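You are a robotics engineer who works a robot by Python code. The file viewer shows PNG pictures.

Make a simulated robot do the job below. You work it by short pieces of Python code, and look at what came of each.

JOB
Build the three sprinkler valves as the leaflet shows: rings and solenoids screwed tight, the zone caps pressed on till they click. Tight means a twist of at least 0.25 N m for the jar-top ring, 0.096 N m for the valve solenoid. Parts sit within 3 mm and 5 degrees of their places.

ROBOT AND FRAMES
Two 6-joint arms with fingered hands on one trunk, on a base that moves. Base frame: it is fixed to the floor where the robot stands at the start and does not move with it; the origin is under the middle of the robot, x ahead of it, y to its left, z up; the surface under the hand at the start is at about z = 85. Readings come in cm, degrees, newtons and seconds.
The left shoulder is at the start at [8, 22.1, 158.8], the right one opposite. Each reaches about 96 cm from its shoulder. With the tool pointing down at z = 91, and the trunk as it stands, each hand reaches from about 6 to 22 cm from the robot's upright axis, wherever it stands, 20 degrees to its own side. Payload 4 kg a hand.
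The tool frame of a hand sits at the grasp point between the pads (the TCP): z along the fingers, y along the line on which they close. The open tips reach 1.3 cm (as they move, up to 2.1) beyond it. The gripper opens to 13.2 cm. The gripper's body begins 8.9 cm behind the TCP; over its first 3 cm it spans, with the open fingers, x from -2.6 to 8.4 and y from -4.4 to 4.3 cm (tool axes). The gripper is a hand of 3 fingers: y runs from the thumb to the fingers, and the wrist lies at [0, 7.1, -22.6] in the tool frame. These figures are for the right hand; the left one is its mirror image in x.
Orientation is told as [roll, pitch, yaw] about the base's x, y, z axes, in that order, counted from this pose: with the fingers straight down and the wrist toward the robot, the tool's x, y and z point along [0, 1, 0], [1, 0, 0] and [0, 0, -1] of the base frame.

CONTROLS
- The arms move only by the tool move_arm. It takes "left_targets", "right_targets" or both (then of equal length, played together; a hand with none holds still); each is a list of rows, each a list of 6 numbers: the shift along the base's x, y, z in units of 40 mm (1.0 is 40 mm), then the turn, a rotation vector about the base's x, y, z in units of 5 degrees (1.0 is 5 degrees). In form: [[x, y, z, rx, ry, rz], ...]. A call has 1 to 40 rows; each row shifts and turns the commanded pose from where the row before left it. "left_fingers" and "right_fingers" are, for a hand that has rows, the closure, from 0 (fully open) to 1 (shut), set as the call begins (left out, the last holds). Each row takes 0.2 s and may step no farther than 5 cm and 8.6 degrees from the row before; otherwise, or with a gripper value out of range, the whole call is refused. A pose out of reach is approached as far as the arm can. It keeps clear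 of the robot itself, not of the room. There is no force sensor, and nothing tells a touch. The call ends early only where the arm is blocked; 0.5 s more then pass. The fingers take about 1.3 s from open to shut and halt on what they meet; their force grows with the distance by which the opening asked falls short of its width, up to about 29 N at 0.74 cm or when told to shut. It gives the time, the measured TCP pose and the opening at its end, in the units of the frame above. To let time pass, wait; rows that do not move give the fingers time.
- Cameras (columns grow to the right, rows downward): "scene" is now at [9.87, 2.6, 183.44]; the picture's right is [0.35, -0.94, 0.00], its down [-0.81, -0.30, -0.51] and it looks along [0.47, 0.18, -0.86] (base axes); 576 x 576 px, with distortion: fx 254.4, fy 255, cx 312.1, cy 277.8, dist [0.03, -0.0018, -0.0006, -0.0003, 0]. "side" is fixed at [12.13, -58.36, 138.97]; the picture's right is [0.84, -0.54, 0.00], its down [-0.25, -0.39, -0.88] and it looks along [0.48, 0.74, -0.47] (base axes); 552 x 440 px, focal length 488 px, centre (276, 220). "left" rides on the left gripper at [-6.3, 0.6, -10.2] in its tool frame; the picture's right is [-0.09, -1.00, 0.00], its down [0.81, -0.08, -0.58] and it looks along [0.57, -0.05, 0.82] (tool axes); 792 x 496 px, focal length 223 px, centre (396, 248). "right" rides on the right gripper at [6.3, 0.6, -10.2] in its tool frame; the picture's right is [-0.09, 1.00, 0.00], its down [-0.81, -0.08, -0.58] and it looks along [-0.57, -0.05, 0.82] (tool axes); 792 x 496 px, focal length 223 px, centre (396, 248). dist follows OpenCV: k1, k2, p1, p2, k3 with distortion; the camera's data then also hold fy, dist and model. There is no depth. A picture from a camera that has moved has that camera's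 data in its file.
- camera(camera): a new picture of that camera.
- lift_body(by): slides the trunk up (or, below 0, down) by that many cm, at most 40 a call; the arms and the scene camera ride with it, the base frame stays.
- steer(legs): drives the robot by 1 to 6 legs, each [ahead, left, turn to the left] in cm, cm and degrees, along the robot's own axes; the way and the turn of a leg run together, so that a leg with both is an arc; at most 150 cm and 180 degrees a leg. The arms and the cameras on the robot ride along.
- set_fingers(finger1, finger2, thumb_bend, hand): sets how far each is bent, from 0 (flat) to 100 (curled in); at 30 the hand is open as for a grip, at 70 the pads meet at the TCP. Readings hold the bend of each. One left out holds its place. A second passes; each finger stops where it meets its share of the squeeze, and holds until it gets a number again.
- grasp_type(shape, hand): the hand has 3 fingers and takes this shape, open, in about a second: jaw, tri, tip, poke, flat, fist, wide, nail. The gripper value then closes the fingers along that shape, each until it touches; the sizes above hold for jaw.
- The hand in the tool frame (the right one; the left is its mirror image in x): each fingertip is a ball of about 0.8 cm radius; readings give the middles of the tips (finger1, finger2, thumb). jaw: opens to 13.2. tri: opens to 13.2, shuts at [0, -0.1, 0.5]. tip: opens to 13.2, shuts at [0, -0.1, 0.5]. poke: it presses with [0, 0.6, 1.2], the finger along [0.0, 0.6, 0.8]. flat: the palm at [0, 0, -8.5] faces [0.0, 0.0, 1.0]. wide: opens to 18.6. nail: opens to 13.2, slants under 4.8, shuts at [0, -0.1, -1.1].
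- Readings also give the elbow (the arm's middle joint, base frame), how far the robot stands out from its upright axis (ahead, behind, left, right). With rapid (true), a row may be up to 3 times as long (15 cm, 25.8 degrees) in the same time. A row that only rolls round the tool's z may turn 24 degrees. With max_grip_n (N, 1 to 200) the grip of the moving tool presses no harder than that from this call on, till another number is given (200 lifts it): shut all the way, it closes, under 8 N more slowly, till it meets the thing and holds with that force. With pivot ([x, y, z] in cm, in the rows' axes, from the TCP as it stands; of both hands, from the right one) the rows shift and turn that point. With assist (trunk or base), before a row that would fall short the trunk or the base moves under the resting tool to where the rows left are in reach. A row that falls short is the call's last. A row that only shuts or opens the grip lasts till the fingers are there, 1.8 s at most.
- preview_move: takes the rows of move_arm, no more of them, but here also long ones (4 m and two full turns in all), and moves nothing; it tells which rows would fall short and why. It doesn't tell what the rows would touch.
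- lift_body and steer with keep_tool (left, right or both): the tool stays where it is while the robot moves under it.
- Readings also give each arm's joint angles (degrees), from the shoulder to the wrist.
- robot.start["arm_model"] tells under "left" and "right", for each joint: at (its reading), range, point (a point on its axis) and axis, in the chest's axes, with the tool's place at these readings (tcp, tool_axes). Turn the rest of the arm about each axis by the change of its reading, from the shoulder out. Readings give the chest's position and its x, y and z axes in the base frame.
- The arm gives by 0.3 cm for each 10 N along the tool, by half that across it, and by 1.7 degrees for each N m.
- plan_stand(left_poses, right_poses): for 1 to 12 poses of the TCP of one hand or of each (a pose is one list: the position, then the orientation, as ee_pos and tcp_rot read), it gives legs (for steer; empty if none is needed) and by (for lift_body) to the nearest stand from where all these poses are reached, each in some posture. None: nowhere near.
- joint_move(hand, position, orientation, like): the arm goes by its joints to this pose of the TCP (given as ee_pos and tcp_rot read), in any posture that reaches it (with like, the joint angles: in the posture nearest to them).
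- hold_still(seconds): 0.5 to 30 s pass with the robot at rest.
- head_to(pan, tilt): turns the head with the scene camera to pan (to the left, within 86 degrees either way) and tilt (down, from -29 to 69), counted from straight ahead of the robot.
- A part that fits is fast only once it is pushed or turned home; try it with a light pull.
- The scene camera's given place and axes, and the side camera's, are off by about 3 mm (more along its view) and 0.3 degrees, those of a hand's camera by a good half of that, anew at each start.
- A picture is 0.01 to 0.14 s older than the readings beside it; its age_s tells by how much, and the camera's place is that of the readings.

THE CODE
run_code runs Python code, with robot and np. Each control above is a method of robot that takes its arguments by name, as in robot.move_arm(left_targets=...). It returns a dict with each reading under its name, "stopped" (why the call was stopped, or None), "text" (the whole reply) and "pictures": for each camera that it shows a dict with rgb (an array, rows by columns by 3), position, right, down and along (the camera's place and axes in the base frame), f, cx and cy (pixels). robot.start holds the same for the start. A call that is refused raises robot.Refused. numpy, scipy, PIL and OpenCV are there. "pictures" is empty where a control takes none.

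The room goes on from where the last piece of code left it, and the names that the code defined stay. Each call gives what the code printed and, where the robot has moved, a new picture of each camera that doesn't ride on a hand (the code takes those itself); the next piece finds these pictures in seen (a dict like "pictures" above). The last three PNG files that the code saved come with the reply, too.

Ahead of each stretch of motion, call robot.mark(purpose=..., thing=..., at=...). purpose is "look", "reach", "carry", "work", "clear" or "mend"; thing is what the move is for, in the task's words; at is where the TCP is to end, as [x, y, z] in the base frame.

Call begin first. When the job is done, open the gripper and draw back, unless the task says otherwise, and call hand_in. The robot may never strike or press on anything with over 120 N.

Request:
begin()

```text
The code runs in /workdir/runs/start0.
time_s: 0.0
left_ee_pos: [44.27, 59.44, 98.62]
left_tcp_rot: [-0.2, 0.0, 0.0]
left_gripper_width: 13.16
left_shape: jaw
left_bend: [30.0, 30.0, 30.0]
left_fingertips: [[-1.25, 7.42, 0.48], [1.19, 7.41, 0.49], [0.03, -7.48, 0.37]]
left_joint angles: [40.9, 32.3, 0.0, 51.2, -27.1, -113.3, -45.0]
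left_elbow: [25.7, 37.34, 128.98]
right_ee_pos: [60.19, -10.72, 98.53]
right_tcp_rot: [-0.1, -0.2, 0.0]
right_gripper_width: 13.22
right_shape: jaw
right_bend: [30.0, 30.0, 30.0]
right_fingertips: [[1.2, 7.41, 0.54], [-1.2, 7.3, 0.51], [0.0, -7.57, 0.47]]
right_joint angles: [-10.7, 40.7, 0.0, 36.2, 7.6, -115.8, 11.6]
right_elbow: [34.92, -17.23, 132.82]
trunk travel left (down, up): [-84.0, 0.0]
robot x, y, heading: [0.17, 0.02, -0.1]
stands out: [73.1, 29.0, 65.0, 30.2]
chest position: [0.48, 0.13, 158.86]
chest axes: [[1.0, 0.0, -0.0031], [0.0, 1.0, -0.0013], [0.0031, 0.0013, 1.0]]
head pan, tilt: [20.5, 59.5]
at 0 s; pictures: scene, side
```

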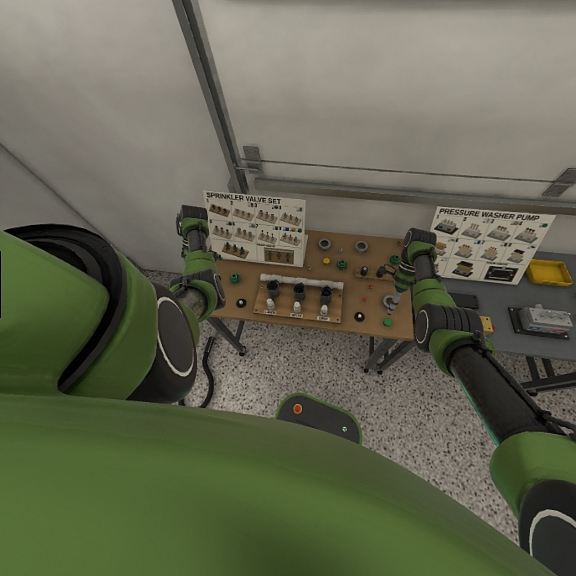

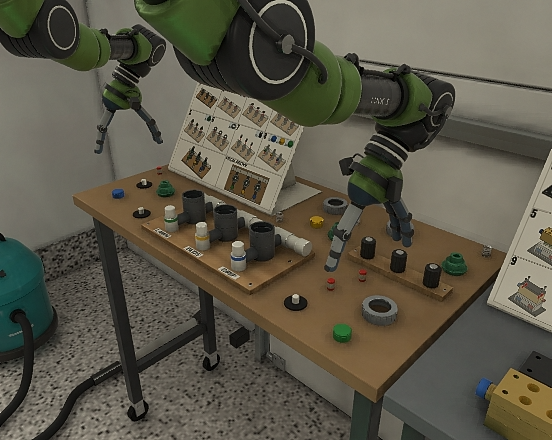

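```python
from PIL import Image
import cv2, os
print(os.getcwd())
print(robot.start.keys())
P={}
for c in ['scene','side','left','right']:
    r=robot.camera(camera=c)
    p=r['pictures'][c]; P[c]=p
    print(c,{k:v for k,v in p.items() if k!='rgb'}, p['rgb'].shape)
Image.fromarray(P['left']['rgb']).resize((1584,992),Image.LANCZOS).save('l.png')
Image.fromarray(P['right']['rgb']).resize((1584,992),Image.LANCZOS).save('r.png')
Image.fromarray(P['scene']['rgb'][170:370,180:440]).resize((1560,1200),Image.LANCZOS).save('s.png')
print(robot.start['arm_model'])
```

```text
/workdir/runs/start0
dict_keys(['stopped', 'text', 'time_s', 'left_ee_pos', 'left_tcp_rot', 'left_gripper_width', 'left_shape', 'left_bend', 'left_fingertips', 'left_joint angles', 'left_elbow', 'right_ee_pos', 'right_tcp_rot', 'right_gripper_width', 'right_shape', 'right_bend', 'right_fingertips', 'right_joint angles', 'right_elbow', 'trunk travel left (down, up)', 'robot x, y, heading', 'stands out', 'chest position', 'chest axes', 'head pan, tilt', 'pictures', 'arm_model'])
scene {'position': array([  9.87,   2.6 , 183.44]), 'right': array([ 3.496e-01, -9.369e-01,  2.000e-04]), 'down': array([-0.8086, -0.3018, -0.5051]), 'along': array([ 0.4733,  0.1764, -0.8631]), 'f': 254.4, 'cx': 312.1, 'cy': 277.8, 'fy': 255.0, 'dist': array([ 0.03  , -0.0018, -0.0006, -0.0003,  0.    ]), 'model': 'radial', 'age_s': 0.016} (576, 576, 3)
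side {'position': array([ 12.13, -58.36, 138.97]), 'right': array([ 0.8424, -0.5388,  0.    ]), 'down': array([-0.2519, -0.3938, -0.884 ]), 'along': array([ 0.4763,  0.7447, -0.4675]), 'f': 488.1, 'cx': 276.0, 'cy': 220.0, 'age_s': 0.068} (440, 552, 3)
left {'position': array([ 44.83,  52.96, 108.95]), 'right': array([-9.958e-01, -9.220e-02, -9.000e-04]), 'down': array([-0.076 ,  0.8151,  0.5742]), 'along': array([-0.0522,  0.5719, -0.8187]), 'f': 223.1, 'cx': 396.0, 'cy': 248.0, 'age_s': 0.032} (496, 792, 3)
right {'position': array([ 60.72,  -4.46, 108.71]), 'right': array([ 0.9956, -0.0929,  0.0032]), 'down': array([-0.0778, -0.8142,  0.5752]), 'along': array([-0.0509, -0.573 , -0.8179]), 'f': 223.1, 'cx': 396.0, 'cy': 248.0, 'age_s': 0.021} (496, 792, 3)
{'left': {'at': [40.87, 32.29, 0.0, 51.2, -27.15, -113.25, -45.01], 'range': [[-107.0, 107.0], [-66.0, 124.0], [0.0, 0.0], [2.0, 147.0], [-164.0, 164.0], [-115.0, 115.0], [-172.0, 172.0]], 'point': [[7.47, 21.86, 10.43], [7.5, 21.87, 0.07], [12.08, 25.82, -9.42], [25.17, 37.12, -29.53], [33.09, 43.96, -34.51], [50.57, 59.08, -37.07], [46.1, 59.08, -42.46]], 'axis': [[-0.0031, -0.0013, 1.0], [0.6543, -0.7562, 0.001], [0.0, 0.0, 0.0], [0.6543, -0.7562, 0.001], [-0.7517, -0.6502, 0.1102], [0.5445, -0.7062, -0.4526], [0.6386, -0.0008, 0.7695]], 'slides': [False, False, False, False, False, False, False], 'tcp': [43.62, 59.11, -59.67], 'tool_axes': [[-0.0004, 1.0, 0.0014], [1.0, 0.0004, 0.0054], [0.0054, 0.0014, -1.0]]}, 'right': {'at': [-10.7, 40.72, 0.0, 36.19, 7.63, -115.82, 11.62], 'range': [[-107.0, 107.0], [-66.0, 124.0], [0.0, 0.0], [2.0, 147.0], [-164.0, 164.0], [-115.0, 115.0], [-172.0, 172.0]], 'point': [[7.47, -22.31, 10.37], [7.51, -22.29, 0.01], [14.74, -20.92, -8.49], [34.45, -17.18, -25.84], [44.1, -15.35,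 -31.99], [66.38, -11.14, -37.17], [61.93, -11.13, -42.58]], 'axis': [[0.0031, 0.0013, -1.0], [0.1857, -0.9826, -0.0007], [0.0, 0.0, 0.0], [0.1857, -0.9826, -0.0007], [0.9578, 0.1812, -0.2231], [0.1549, -0.9793, -0.1302], [-0.6351, 0.0023, -0.7724]], 'slides': [False, False, False, False, False, False, False], 'tcp': [59.53, -11.08, -59.8], 'tool_axes': [[0.0006, 1.0, 0.0024], [0.9999, -0.0007, 0.01], [0.01, 0.0024, -0.9999]]}}
at 0 s; pictures: l.png, r.png, s.png
```

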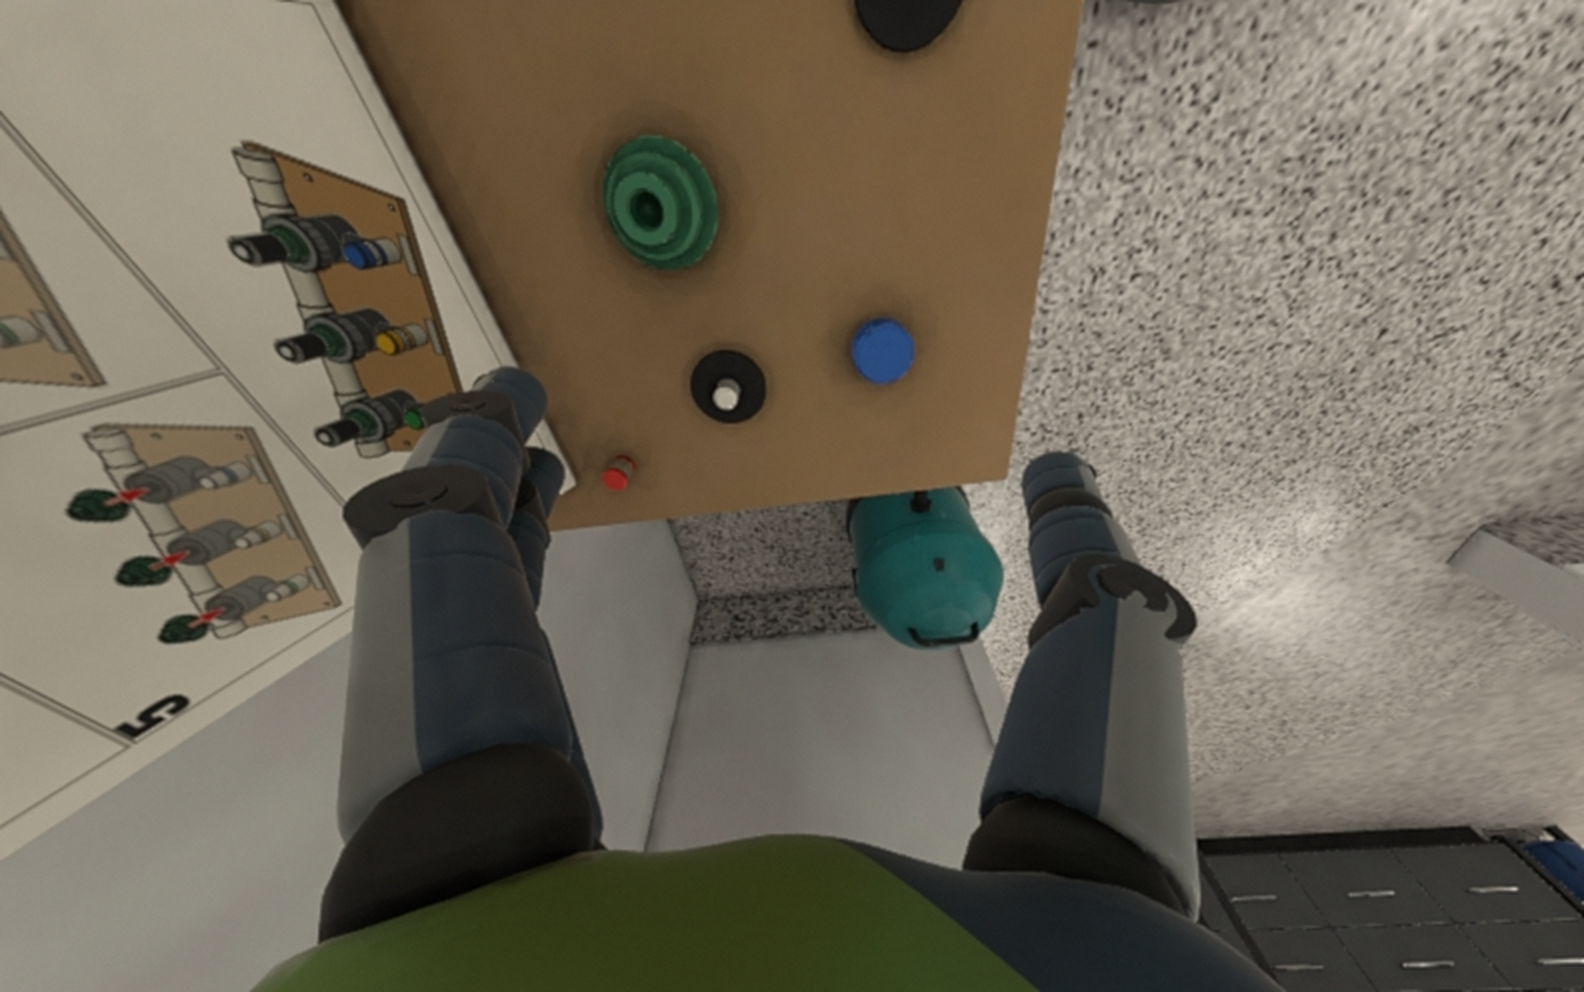

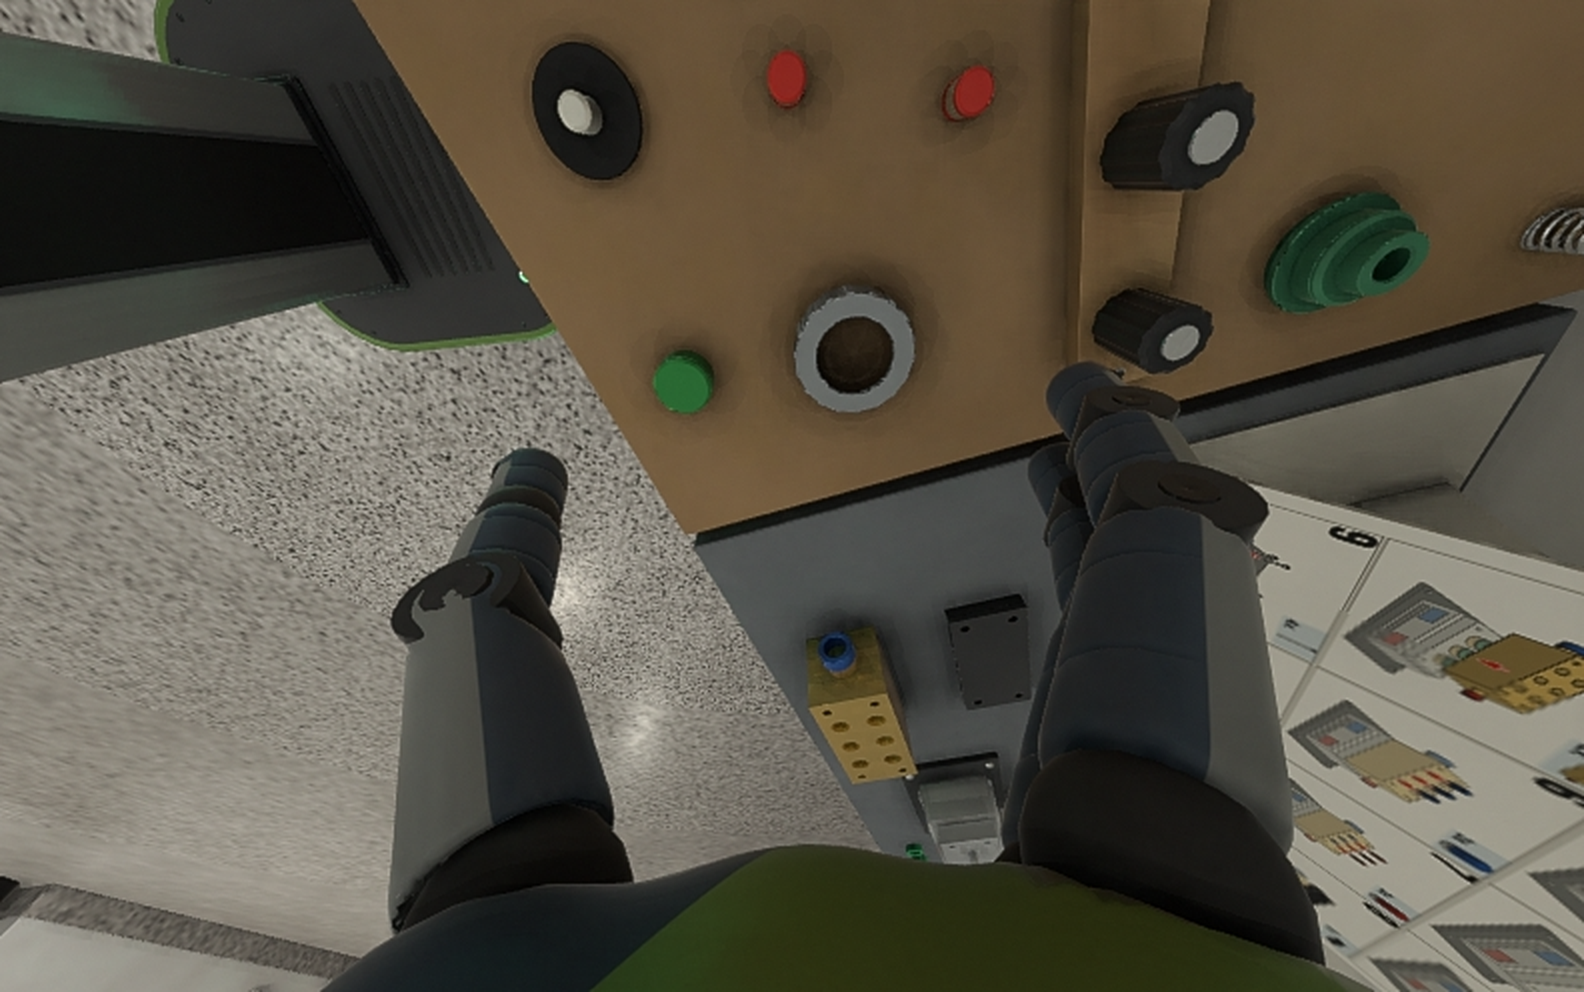

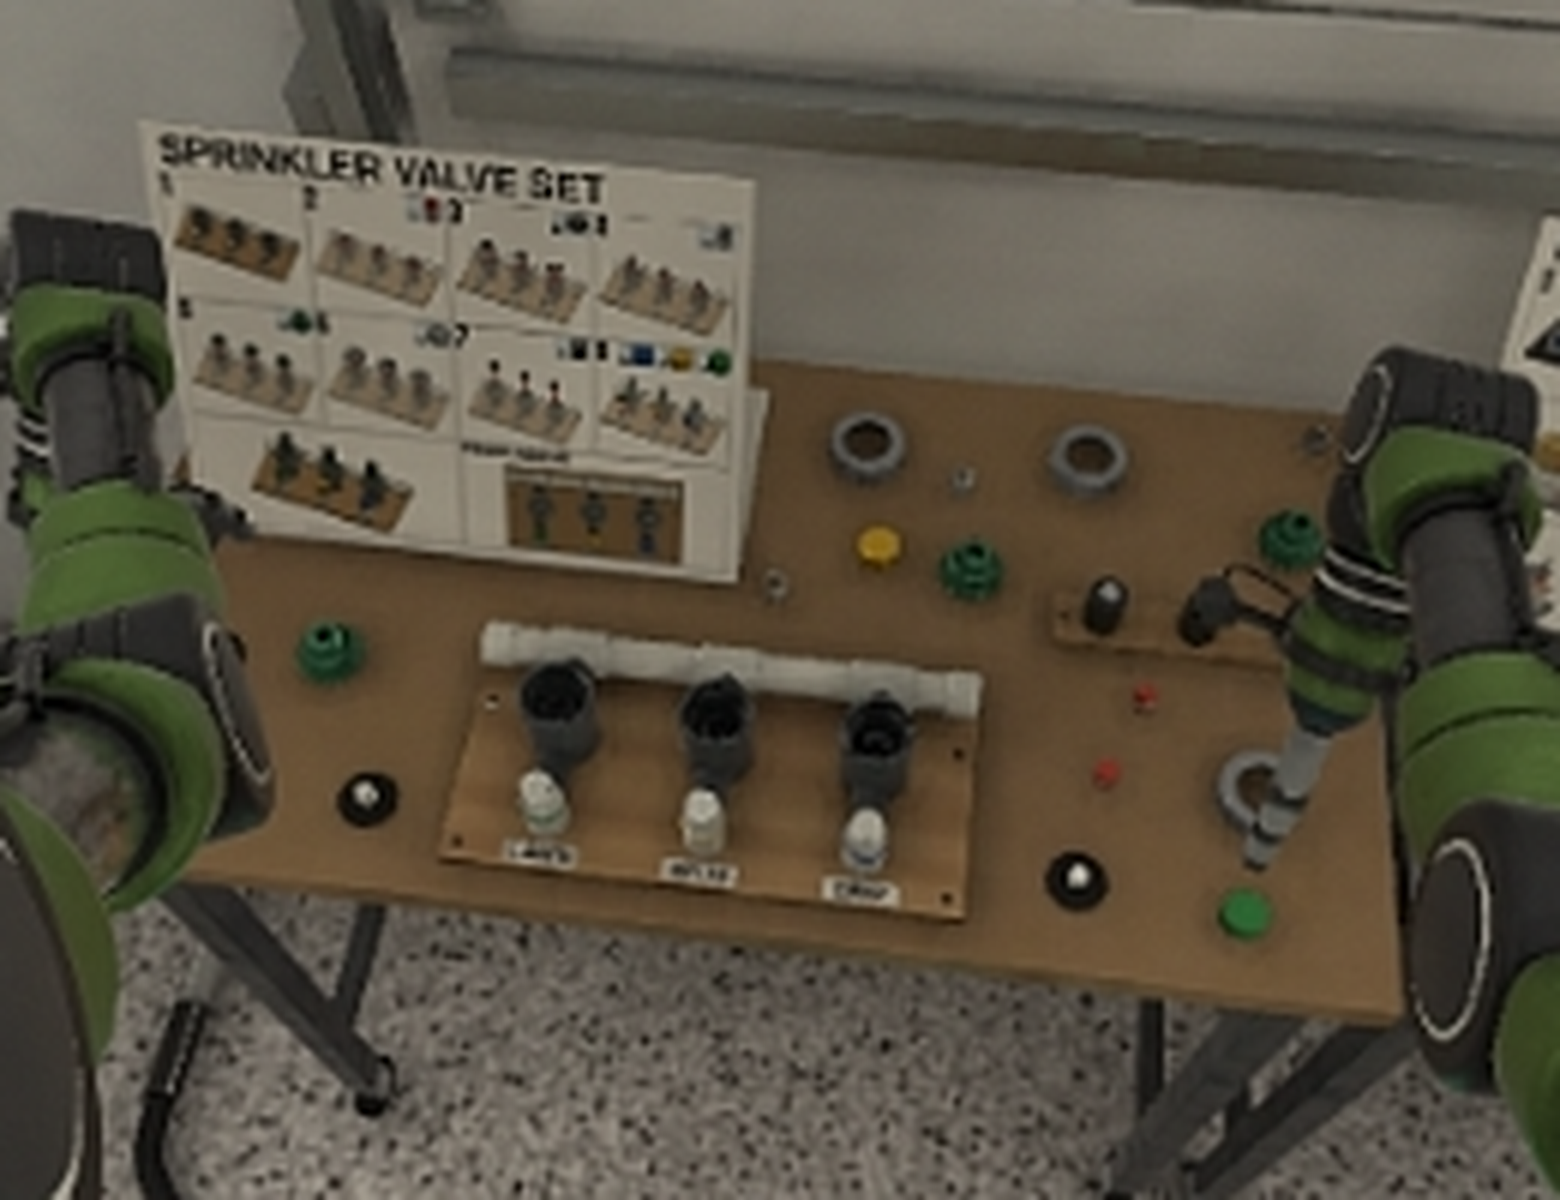

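```python
from scipy.spatial.transform import Rotation as Rot
def shot(c,n=1):
    ims=[]
    for i in range(n):
        r=robot.camera(camera=c); p=r['pictures'][c]; ims.append(p['rgb'].astype(np.float32))
    p=dict(p); p['rgb']=np.clip(np.mean(ims,0)+0.5,0,255).astype(np.uint8); p['fl']=np.mean(ims,0)
    return p
def proj(p,X):
    X=np.asarray(X,float); d=X-p['position']
    z=d@p['along']; x=d@p['right']/z; y=d@p['down']/z
    if 'dist' in p:
        k1,k2,p1,p2,k3=p['dist']; r2=x*x+y*y; k=1+k1*r2+k2*r2**2+k3*r2**3
        x,y=x*k+2*p1*x*y+p2*(r2+2*x*x), y*k+p1*(r2+2*y*y)+2*p2*x*y
    return np.stack([p['cx']+p['f']*x, p['cy']+p.get('fy',p['f'])*y],-1)
def ray(p,u,v):
    x=(u-p['cx'])/p['f']; y=(v-p['cy'])/p.get('fy',p['f'])
    if 'dist' in p:
        q=cv2.undistortPoints(np.array([[[x,y]]],float),np.eye(3),np.array(p['dist']))[0,0]; x,y=q
    d=p['along']+x*p['right']+y*p['down']; return d/np.linalg.norm(d)
def onz(p,u,v,z):
    d=ray(p,u,v); return p['position']+d*(z-p['position'][2])/d[2]
def tri(obs):
    A=np.zeros((3,3));b=np.zeros(3)
    for p,u,v in obs:
        d=ray(p,u,v);M=np.eye(3)-np.outer(d,d);A+=M;b+=M@p['position']
    X=np.linalg.solve(A,b)
    return X,[np.round(proj(p,X)-[u,v],1).tolist() for p,u,v in obs]
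def crop(p,x0,y0,x1,y1,s,fn,grid=0,gain=1.0,gamma=1.0):
    im=p['rgb'][y0:y1,x0:x1].astype(np.float32)
    im=np.clip(255*((im*gain/255)**gamma),0,255).astype(np.uint8)
    im=np.array(Image.fromarray(im).resize(((x1-x0)*s,(y1-y0)*s),Image.BICUBIC))
    if grid:
        for x in range((x0//grid+1)*grid,x1,grid):
            X=int((x-x0+0.5)*s); cv2.line(im,(X,0),(X,8),(255,255,0),1); cv2.putText(im,str(x),(X-12,20),0,0.4,(255,255,0),1)
        for y in range((y0//grid+1)*grid,y1,grid):
            Y=int((y-y0+0.5)*s); cv2.line(im,(0,Y),(8,Y),(255,255,0),1); cv2.putText(im,str(y),(10,Y+4),0,0.4,(255,255,0),1)
    if fn: Image.fromarray(im).save(fn)
    return im
S0=shot('scene',8); D0=shot('side',8); L0=shot('left',4); R0=shot('right',4)
crop(D0,160,80,320,220,9,'a.png',20,1.3)
crop(D0,70,150,310,310,6,'b.png',20,1.3)
crop(D0,260,170,510,400,6,'c.png',20,1.3)
```

```text
at 0 s; pictures: a.png, b.png, c.png
```

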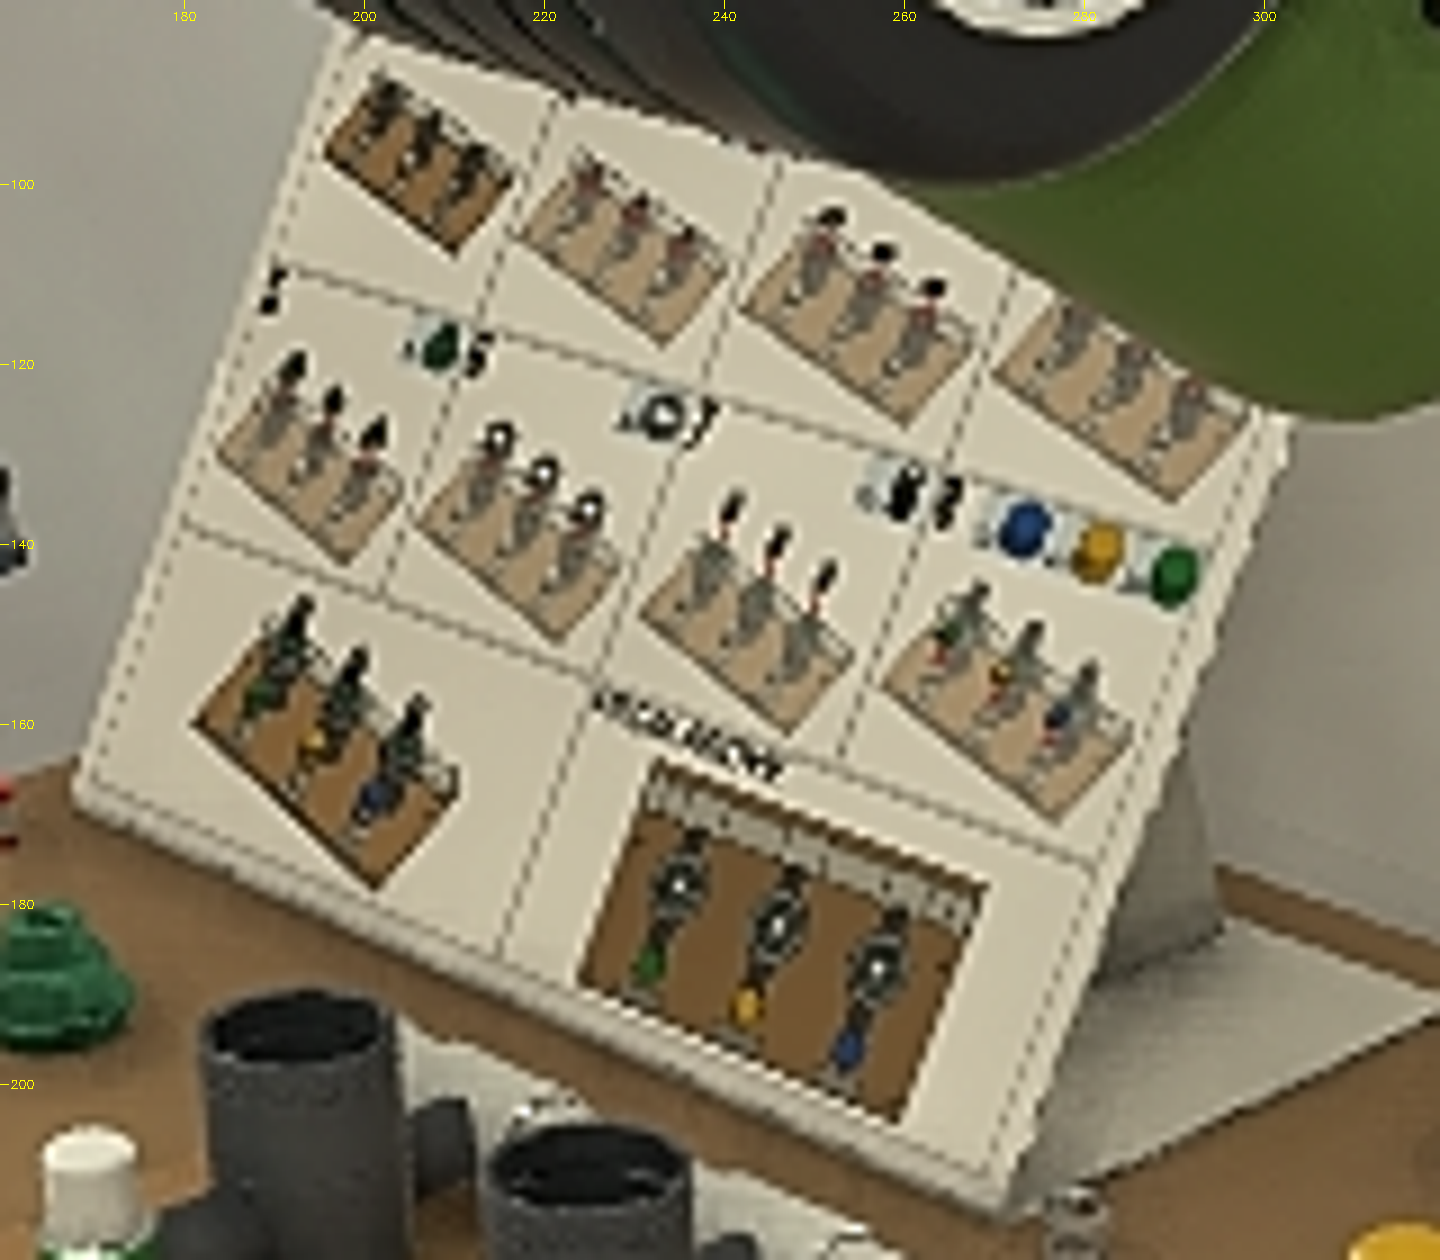

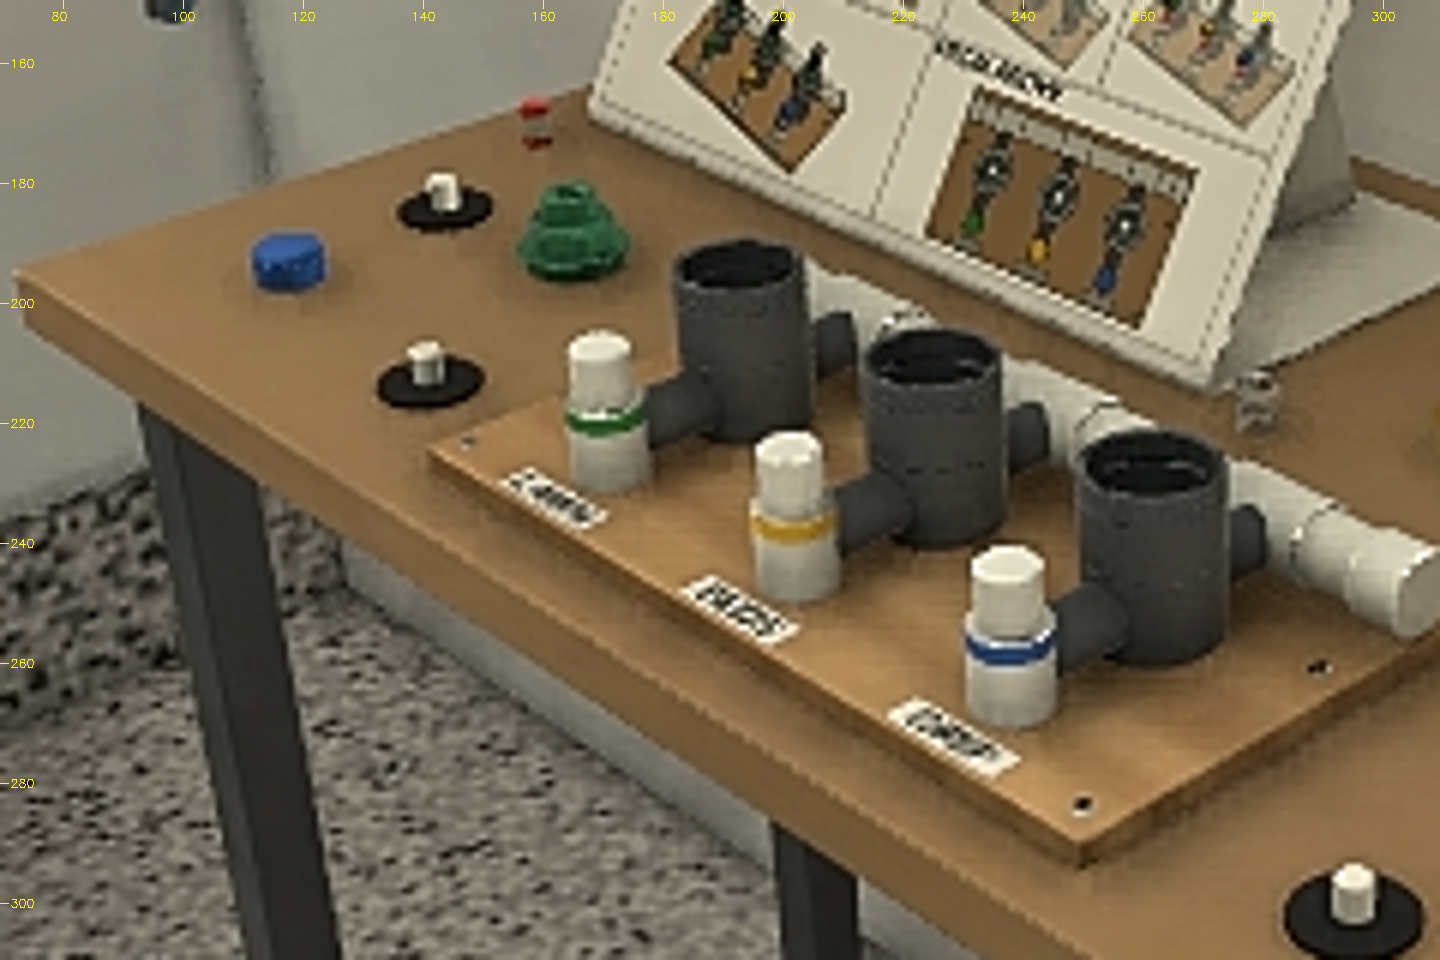

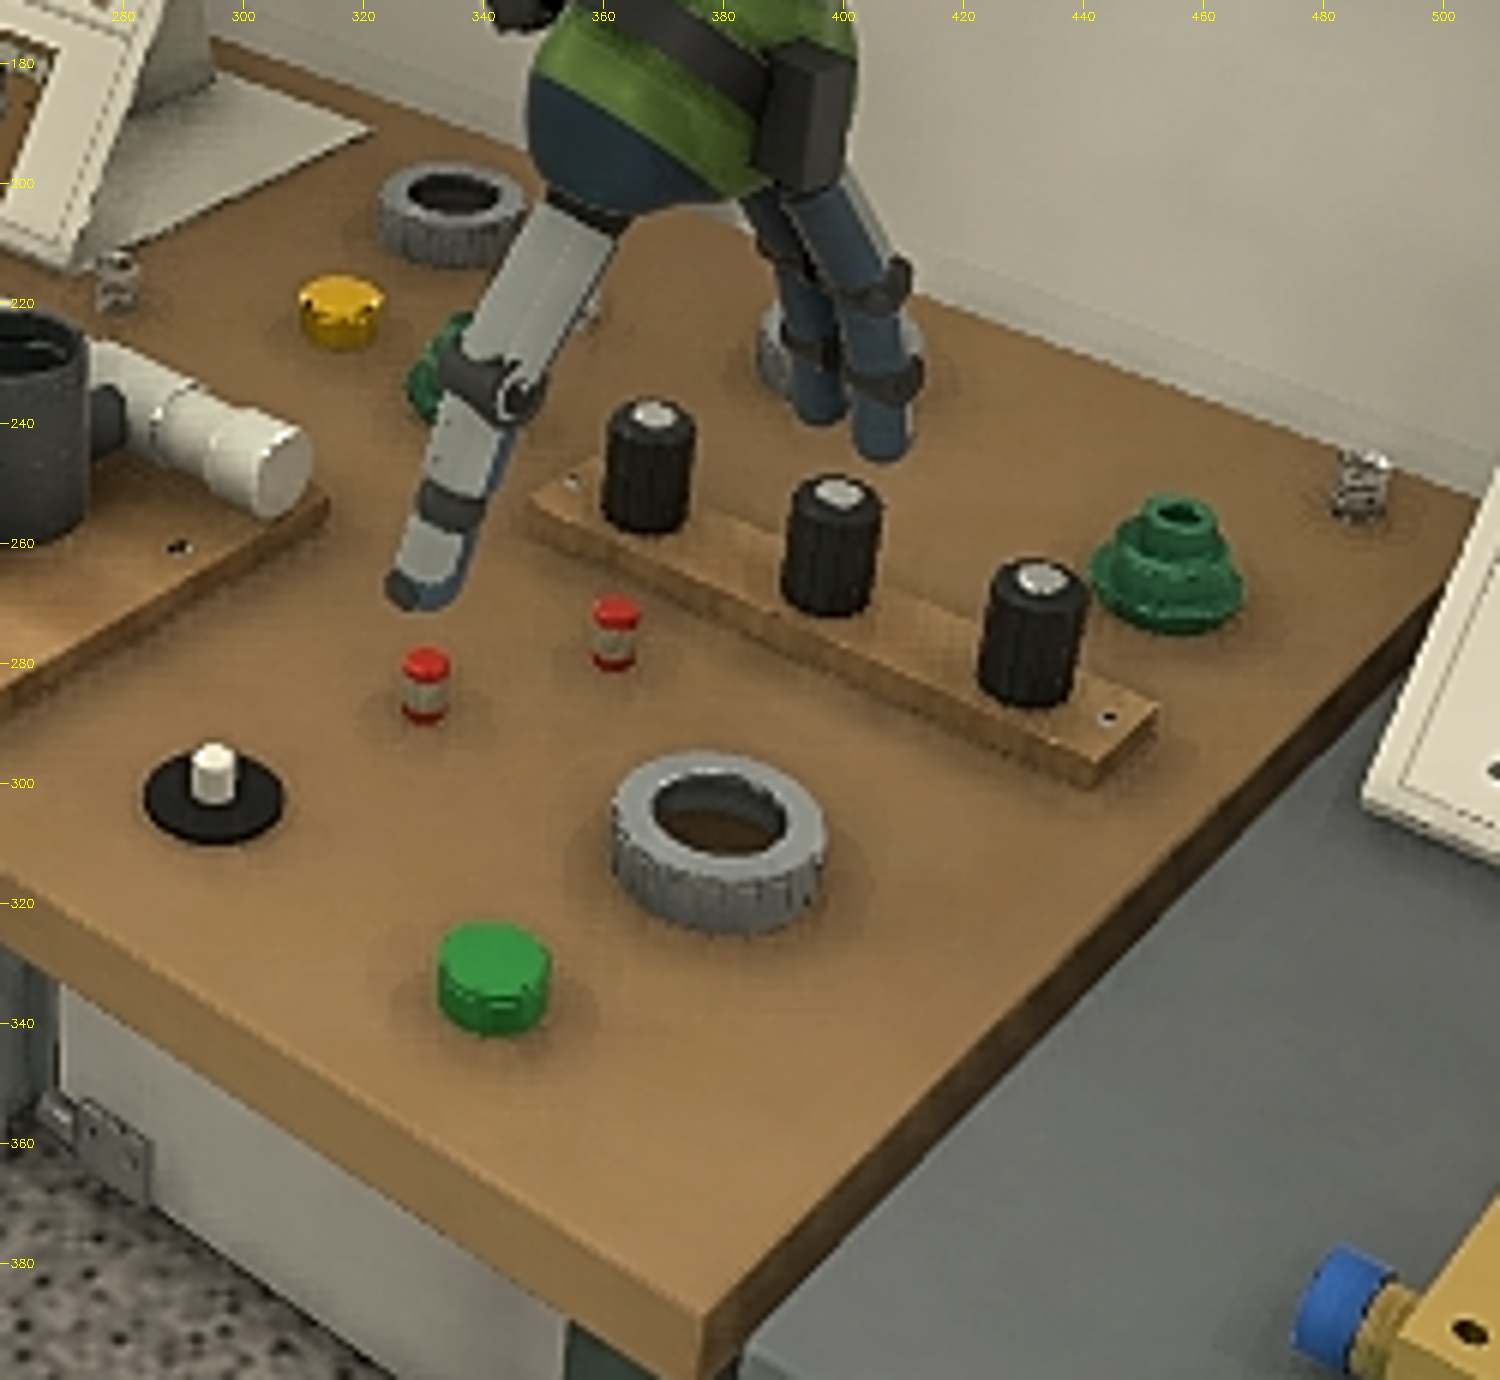

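```python
crop(S0,215,255,325,335,13,'a.png',10,1.5)
crop(S0,300,230,420,345,12,'b.png',10,1.5)
crop(S0,198,185,312,272,13,'c.png',10,1.3)
```

```text
at 0 s; pictures: a.png, b.png, c.png
```

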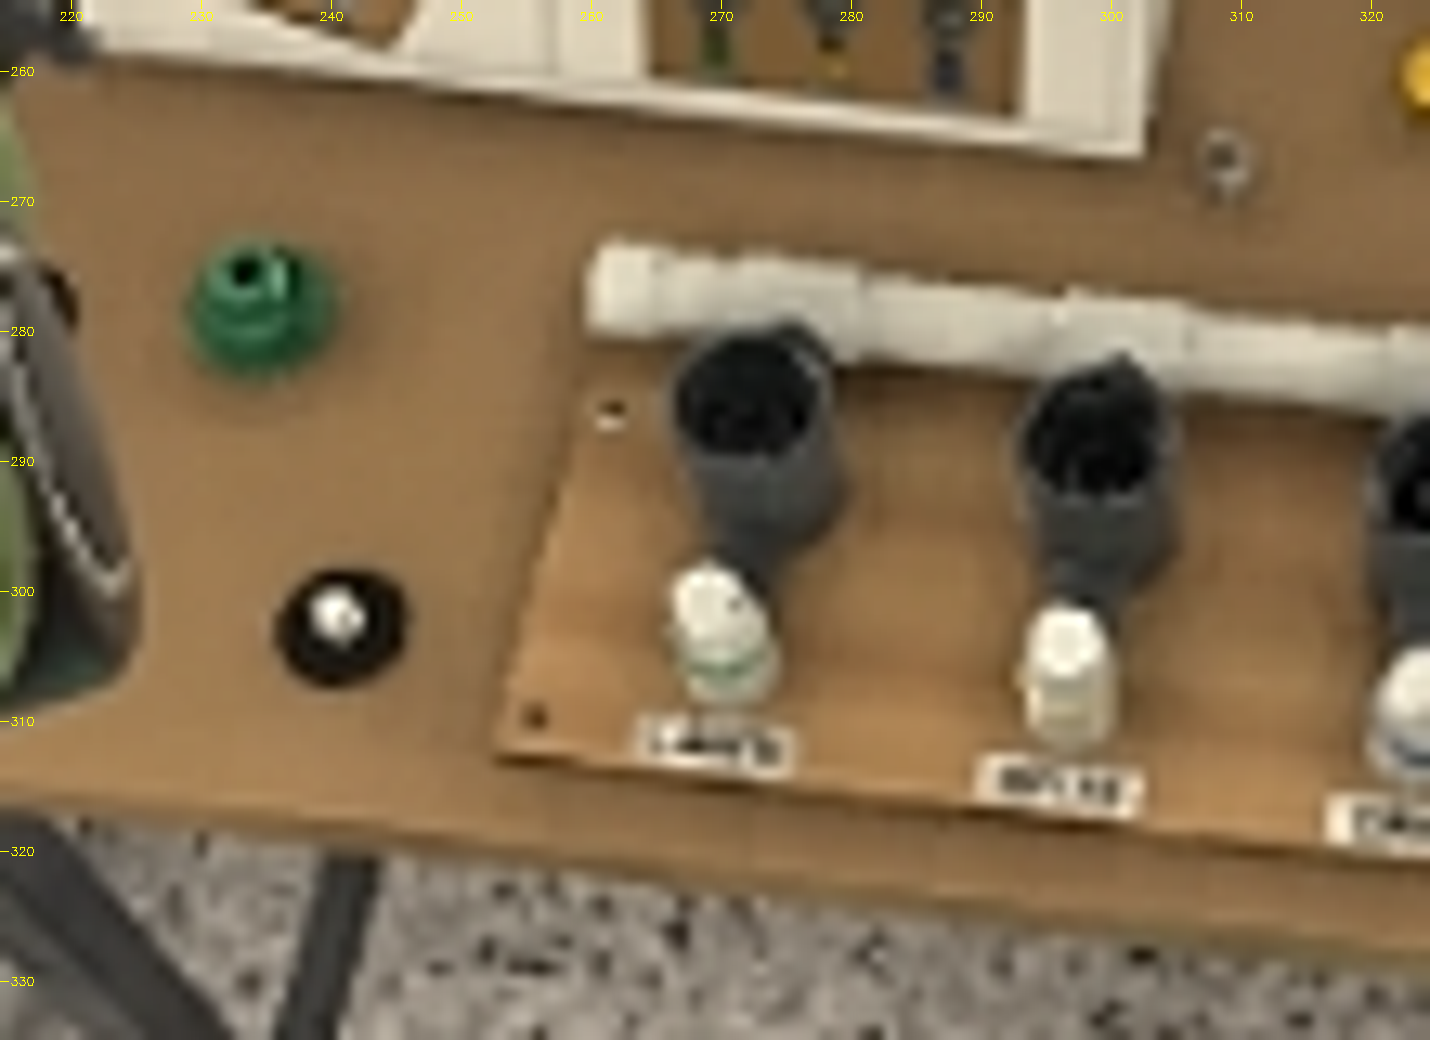

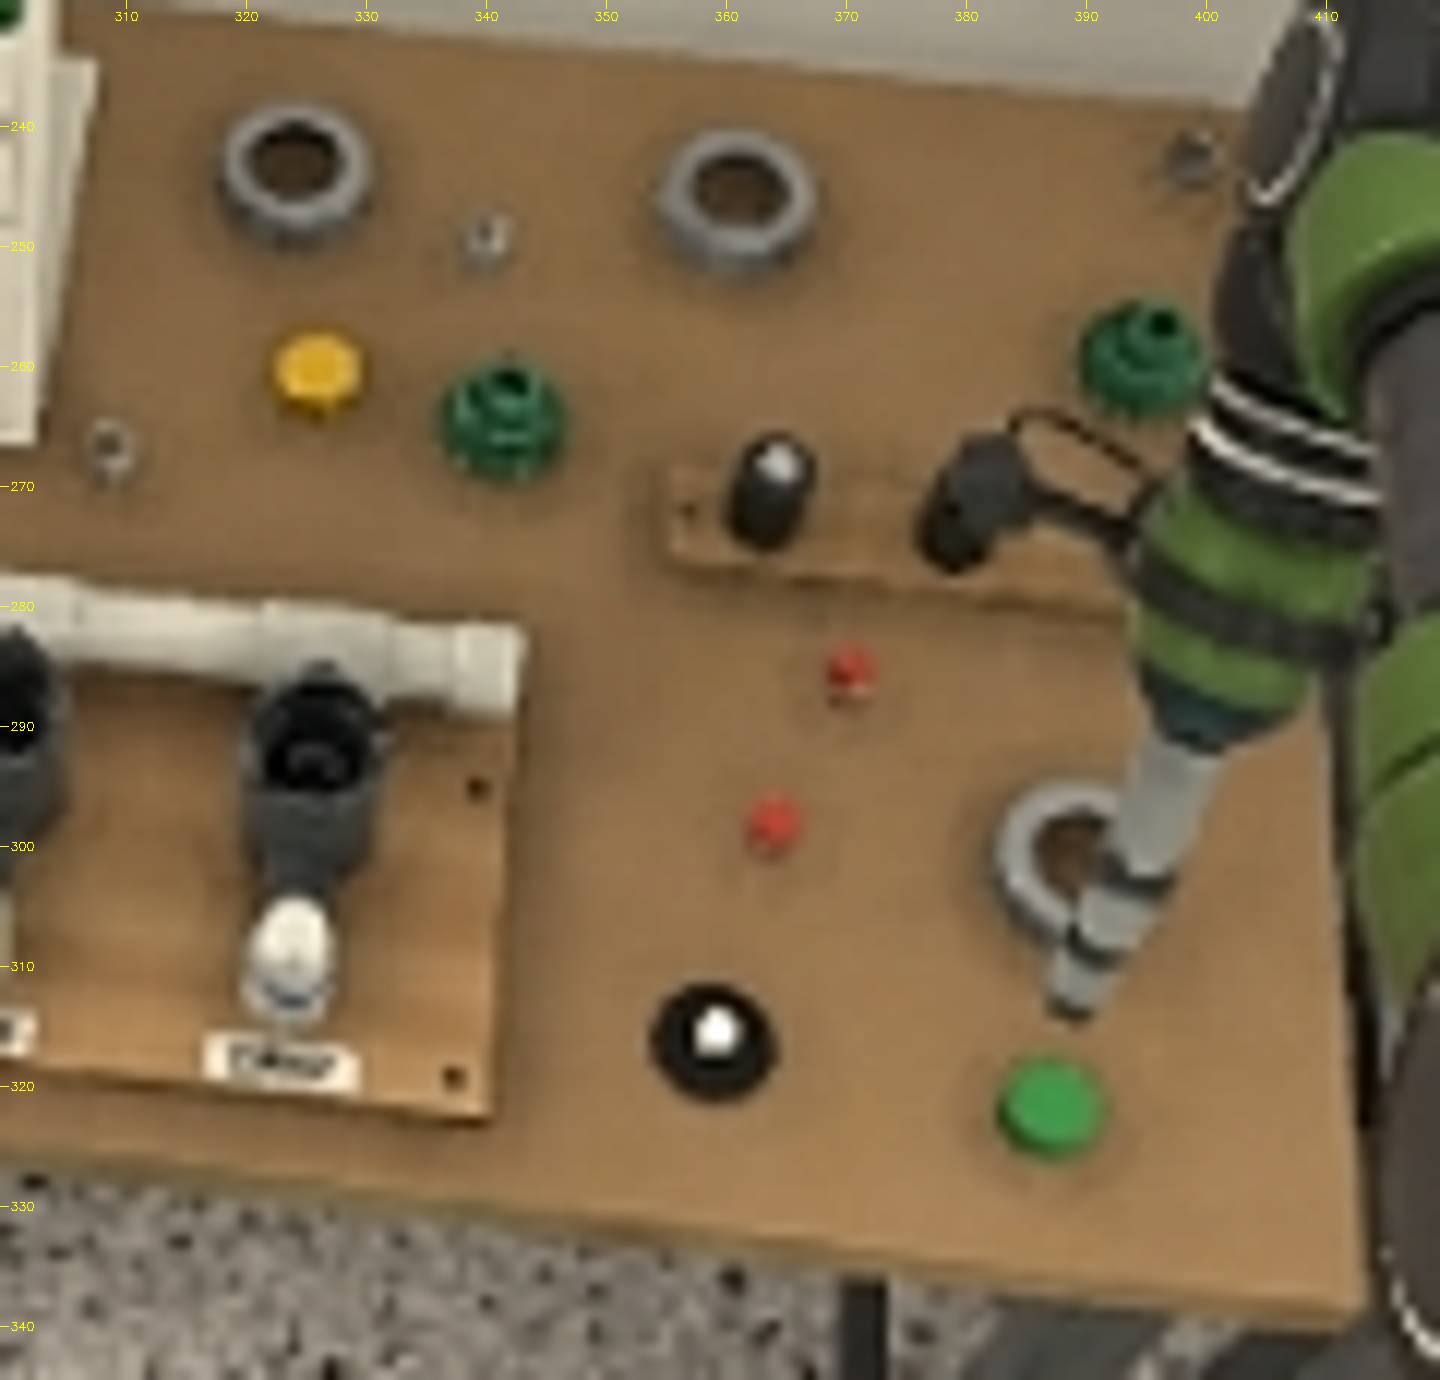

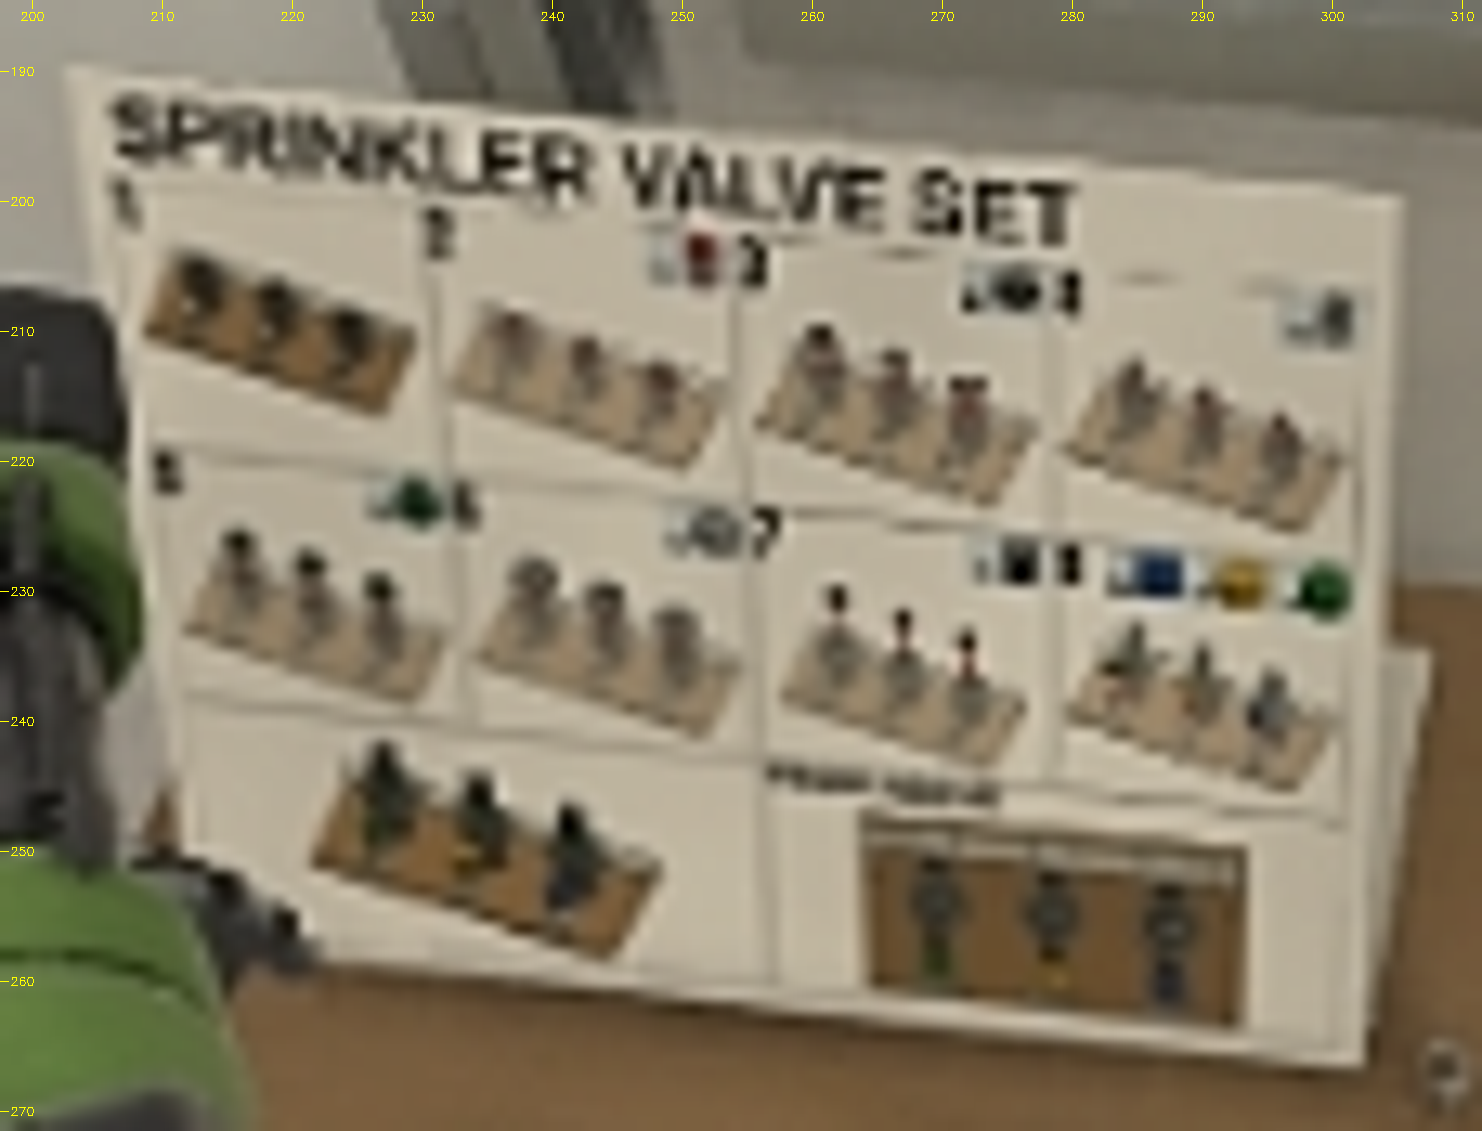

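```python
np.set_printoptions(precision=2,suppress=True,linewidth=150)
db=lambda X,Y:(D0,70+X/6,150+Y/6)
dc=lambda X,Y:(D0,260+X/6,170+Y/6)
sa=lambda X,Y:(S0,215+X/13,255+Y/13)
sb=lambda X,Y:(S0,300+X/12,230+Y/12)
rr=lambda X,Y:(R0,X/2,Y/2)
ll=lambda X,Y:(L0,X/2,Y/2)
F={'bodyL':[db(740,264),sa(747,395)],'bodyM':[db(932,357),sa(1093,432)],'bodyR':[db(1153,463),sb(317,737)],
'risL':[db(600,347),sa(708,600)],'risM':[db(788,447),sa(1066,640)],'risR':[db(1007,565),sb(294,932)],
'diaL1':[db(425,348),sa(336,610)],'scrFL':[db(468,441),sa(535,717)],'scrFR':[db(1083,803),sb(455,1077)],'scrBR':[db(1320,666),sb(477,787)],
'bonL':[db(571,190),sa(247,270),ll(646,207)],'diaL2':[db(442,180),ll(726,396)],'capB':[db(288,247),ll(883,353)],'filL':[db(535,104),ll(616,477)],
'diaR':[dc(213,757),sb(717,1025),rr(574,112)],'fil1':[dc(426,660),sb(776,820),rr(786,78)],'fil2':[dc(617,608),sb(851,667),rr(974,92)],
'capG':[dc(494,958),sb(1052,1103),rr(682,384)],'capY':[dc(341,296),sb(319,369)],'sol1':[dc(653,414),sb(779,461)],'sol2':[dc(839,492),rr(1213,137)],'sol3':[dc(1042,577),rr(1181,342)],
'bonR':[dc(1178,512),sb(1162,323),rr(1391,264)],'ringA':[dc(453,194),sb(297,160)],'ringC':[dc(720,813),rr(854,353)],
'sprA':[dc(116,280),sb(110,447)],'sprC':[dc(1361,487),sb(1192,157)],'tabFR':[dc(705,1318),rr(697,538)],'tabFL':[db(14,272),ll(1008,479)]}
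W={}
for k,o in F.items():
    W[k],e=tri(o); print(k,W[k],e)
print('bonM',onz(*sb(509,382),88.5),'ringB',onz(*sb(740,192),87),'sprB',onz(*sb(487,237),86))
print('leaflet', tri([(D0,160+1003/9,80+1215/9),(S0,198+1363/13,185+1063/13)]), onz(D0,160+78/9,80+800/9,85), onz(L0,570/2,492/2,85))
```

```text
bodyL [50.1  34.76 93.35] [[1.0, -0.5], [-0.3, 0.6]]
bodyM [52.68 24.28 93.23] [[1.2, -0.6], [-0.4, 0.6]]
bodyR [55.19 13.56 93.22] [[1.2, -0.6], [-0.4, 0.5]]
risL [43.85 33.29 92.17] [[0.9, -0.4], [-0.3, 0.5]]
risM [46.33 22.63 92.25] [[1.2, -0.6], [-0.3, 0.6]]
risR [48.86 12.09 92.07] [[0.9, -0.5], [-0.3, 0.4]]
diaL1 [41.07 45.66 87.7 ] [[1.0, -0.4], [-0.3, 0.5]]
scrFL [40.15 38.32 87.15] [[1.1, -0.5], [-0.3, 0.6]]
scrFR [47.92  5.88 87.08] [[1.1, -0.5], [-0.3, 0.5]]
scrBR [58.38  8.41 87.07] [[1.2, -0.7], [-0.4, 0.5]]
bonL [50.44 53.99 89.1 ] [[0.7, 0.1], [-1.0, 0.5], [-3.3, -3.6]]
diaL2 [47.29 62.16 87.38] [[0.4, -0.0], [0.9, 0.3]]
capB [39.61 59.43 86.99] [[0.7, 0.1], [1.5, 0.9]]
filL [53.46 67.25 87.94] [[-0.2, 0.1], [-0.5, -0.1]]
diaR [52.83 -1.65 87.  ] [[1.7, -0.3], [-0.6, 0.3], [-1.3, 1.1]]
fil1 [60.74 -1.56 87.46] [[1.4, -0.4], [-0.6, 0.1], [-1.5, 2.1]]
fil2 [67.43 -2.58 87.57] [[0.9, -0.6], [-0.5, 0.3], [-0.6, 2.2]]
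capG [ 54.29 -12.65  86.6 ] [[1.2, 0.1], [-1.0, 0.0], [-0.2, 2.4]]
capY [73.02 19.25 87.35] [[0.9, -0.5], [-0.3, 0.4]]
sol1 [72.73  1.95 90.75] [[1.2, -0.7], [-0.4, 0.5]]
sol2 [74.37 -4.55 90.4 ] [[-0.1, 0.1], [0.2, 0.1]]
sol3 [ 76.09 -11.25  90.29] [[-0.1, 0.1], [0.4, 0.1]]
bonR [84.88 -9.66 88.8 ] [[0.9, 0.1], [-1.1, 0.5], [3.2, 3.5]]
ringA [81.65 23.19 87.84] [[1.1, -0.7], [-0.4, 0.5]]
ringC [ 63.18 -11.52  87.01] [[-0.2, 0.0], [0.2, 0.2]]
sprA [67.05 25.52 87.01] [[1.3, -0.7], [-0.4, 0.6]]
sprC [94.95 -9.73 86.69] [[1.6, -0.9], [-0.6, 0.6]]
tabFR [ 51.96 -23.87  84.78] [[2.9, -0.3], [-2.6, -1.5]]
tabFL [29.68 67.07 85.24] [[0.6, 0.4], [1.0, 0.9]]
bonM [74.44 12.16 88.5 ] ringB [87.24  6.42 87.  ] sprB [82.42 15.24 86.  ]
leaflet (array([66.74, 28.48, 86.24]), [[1.2, -0.7], [-0.4, 0.6]]) [57.82 71.83 85.  ] [57.74 70.72 85.  ]
at 0 s; pictures: none, as the robot has not moved
```

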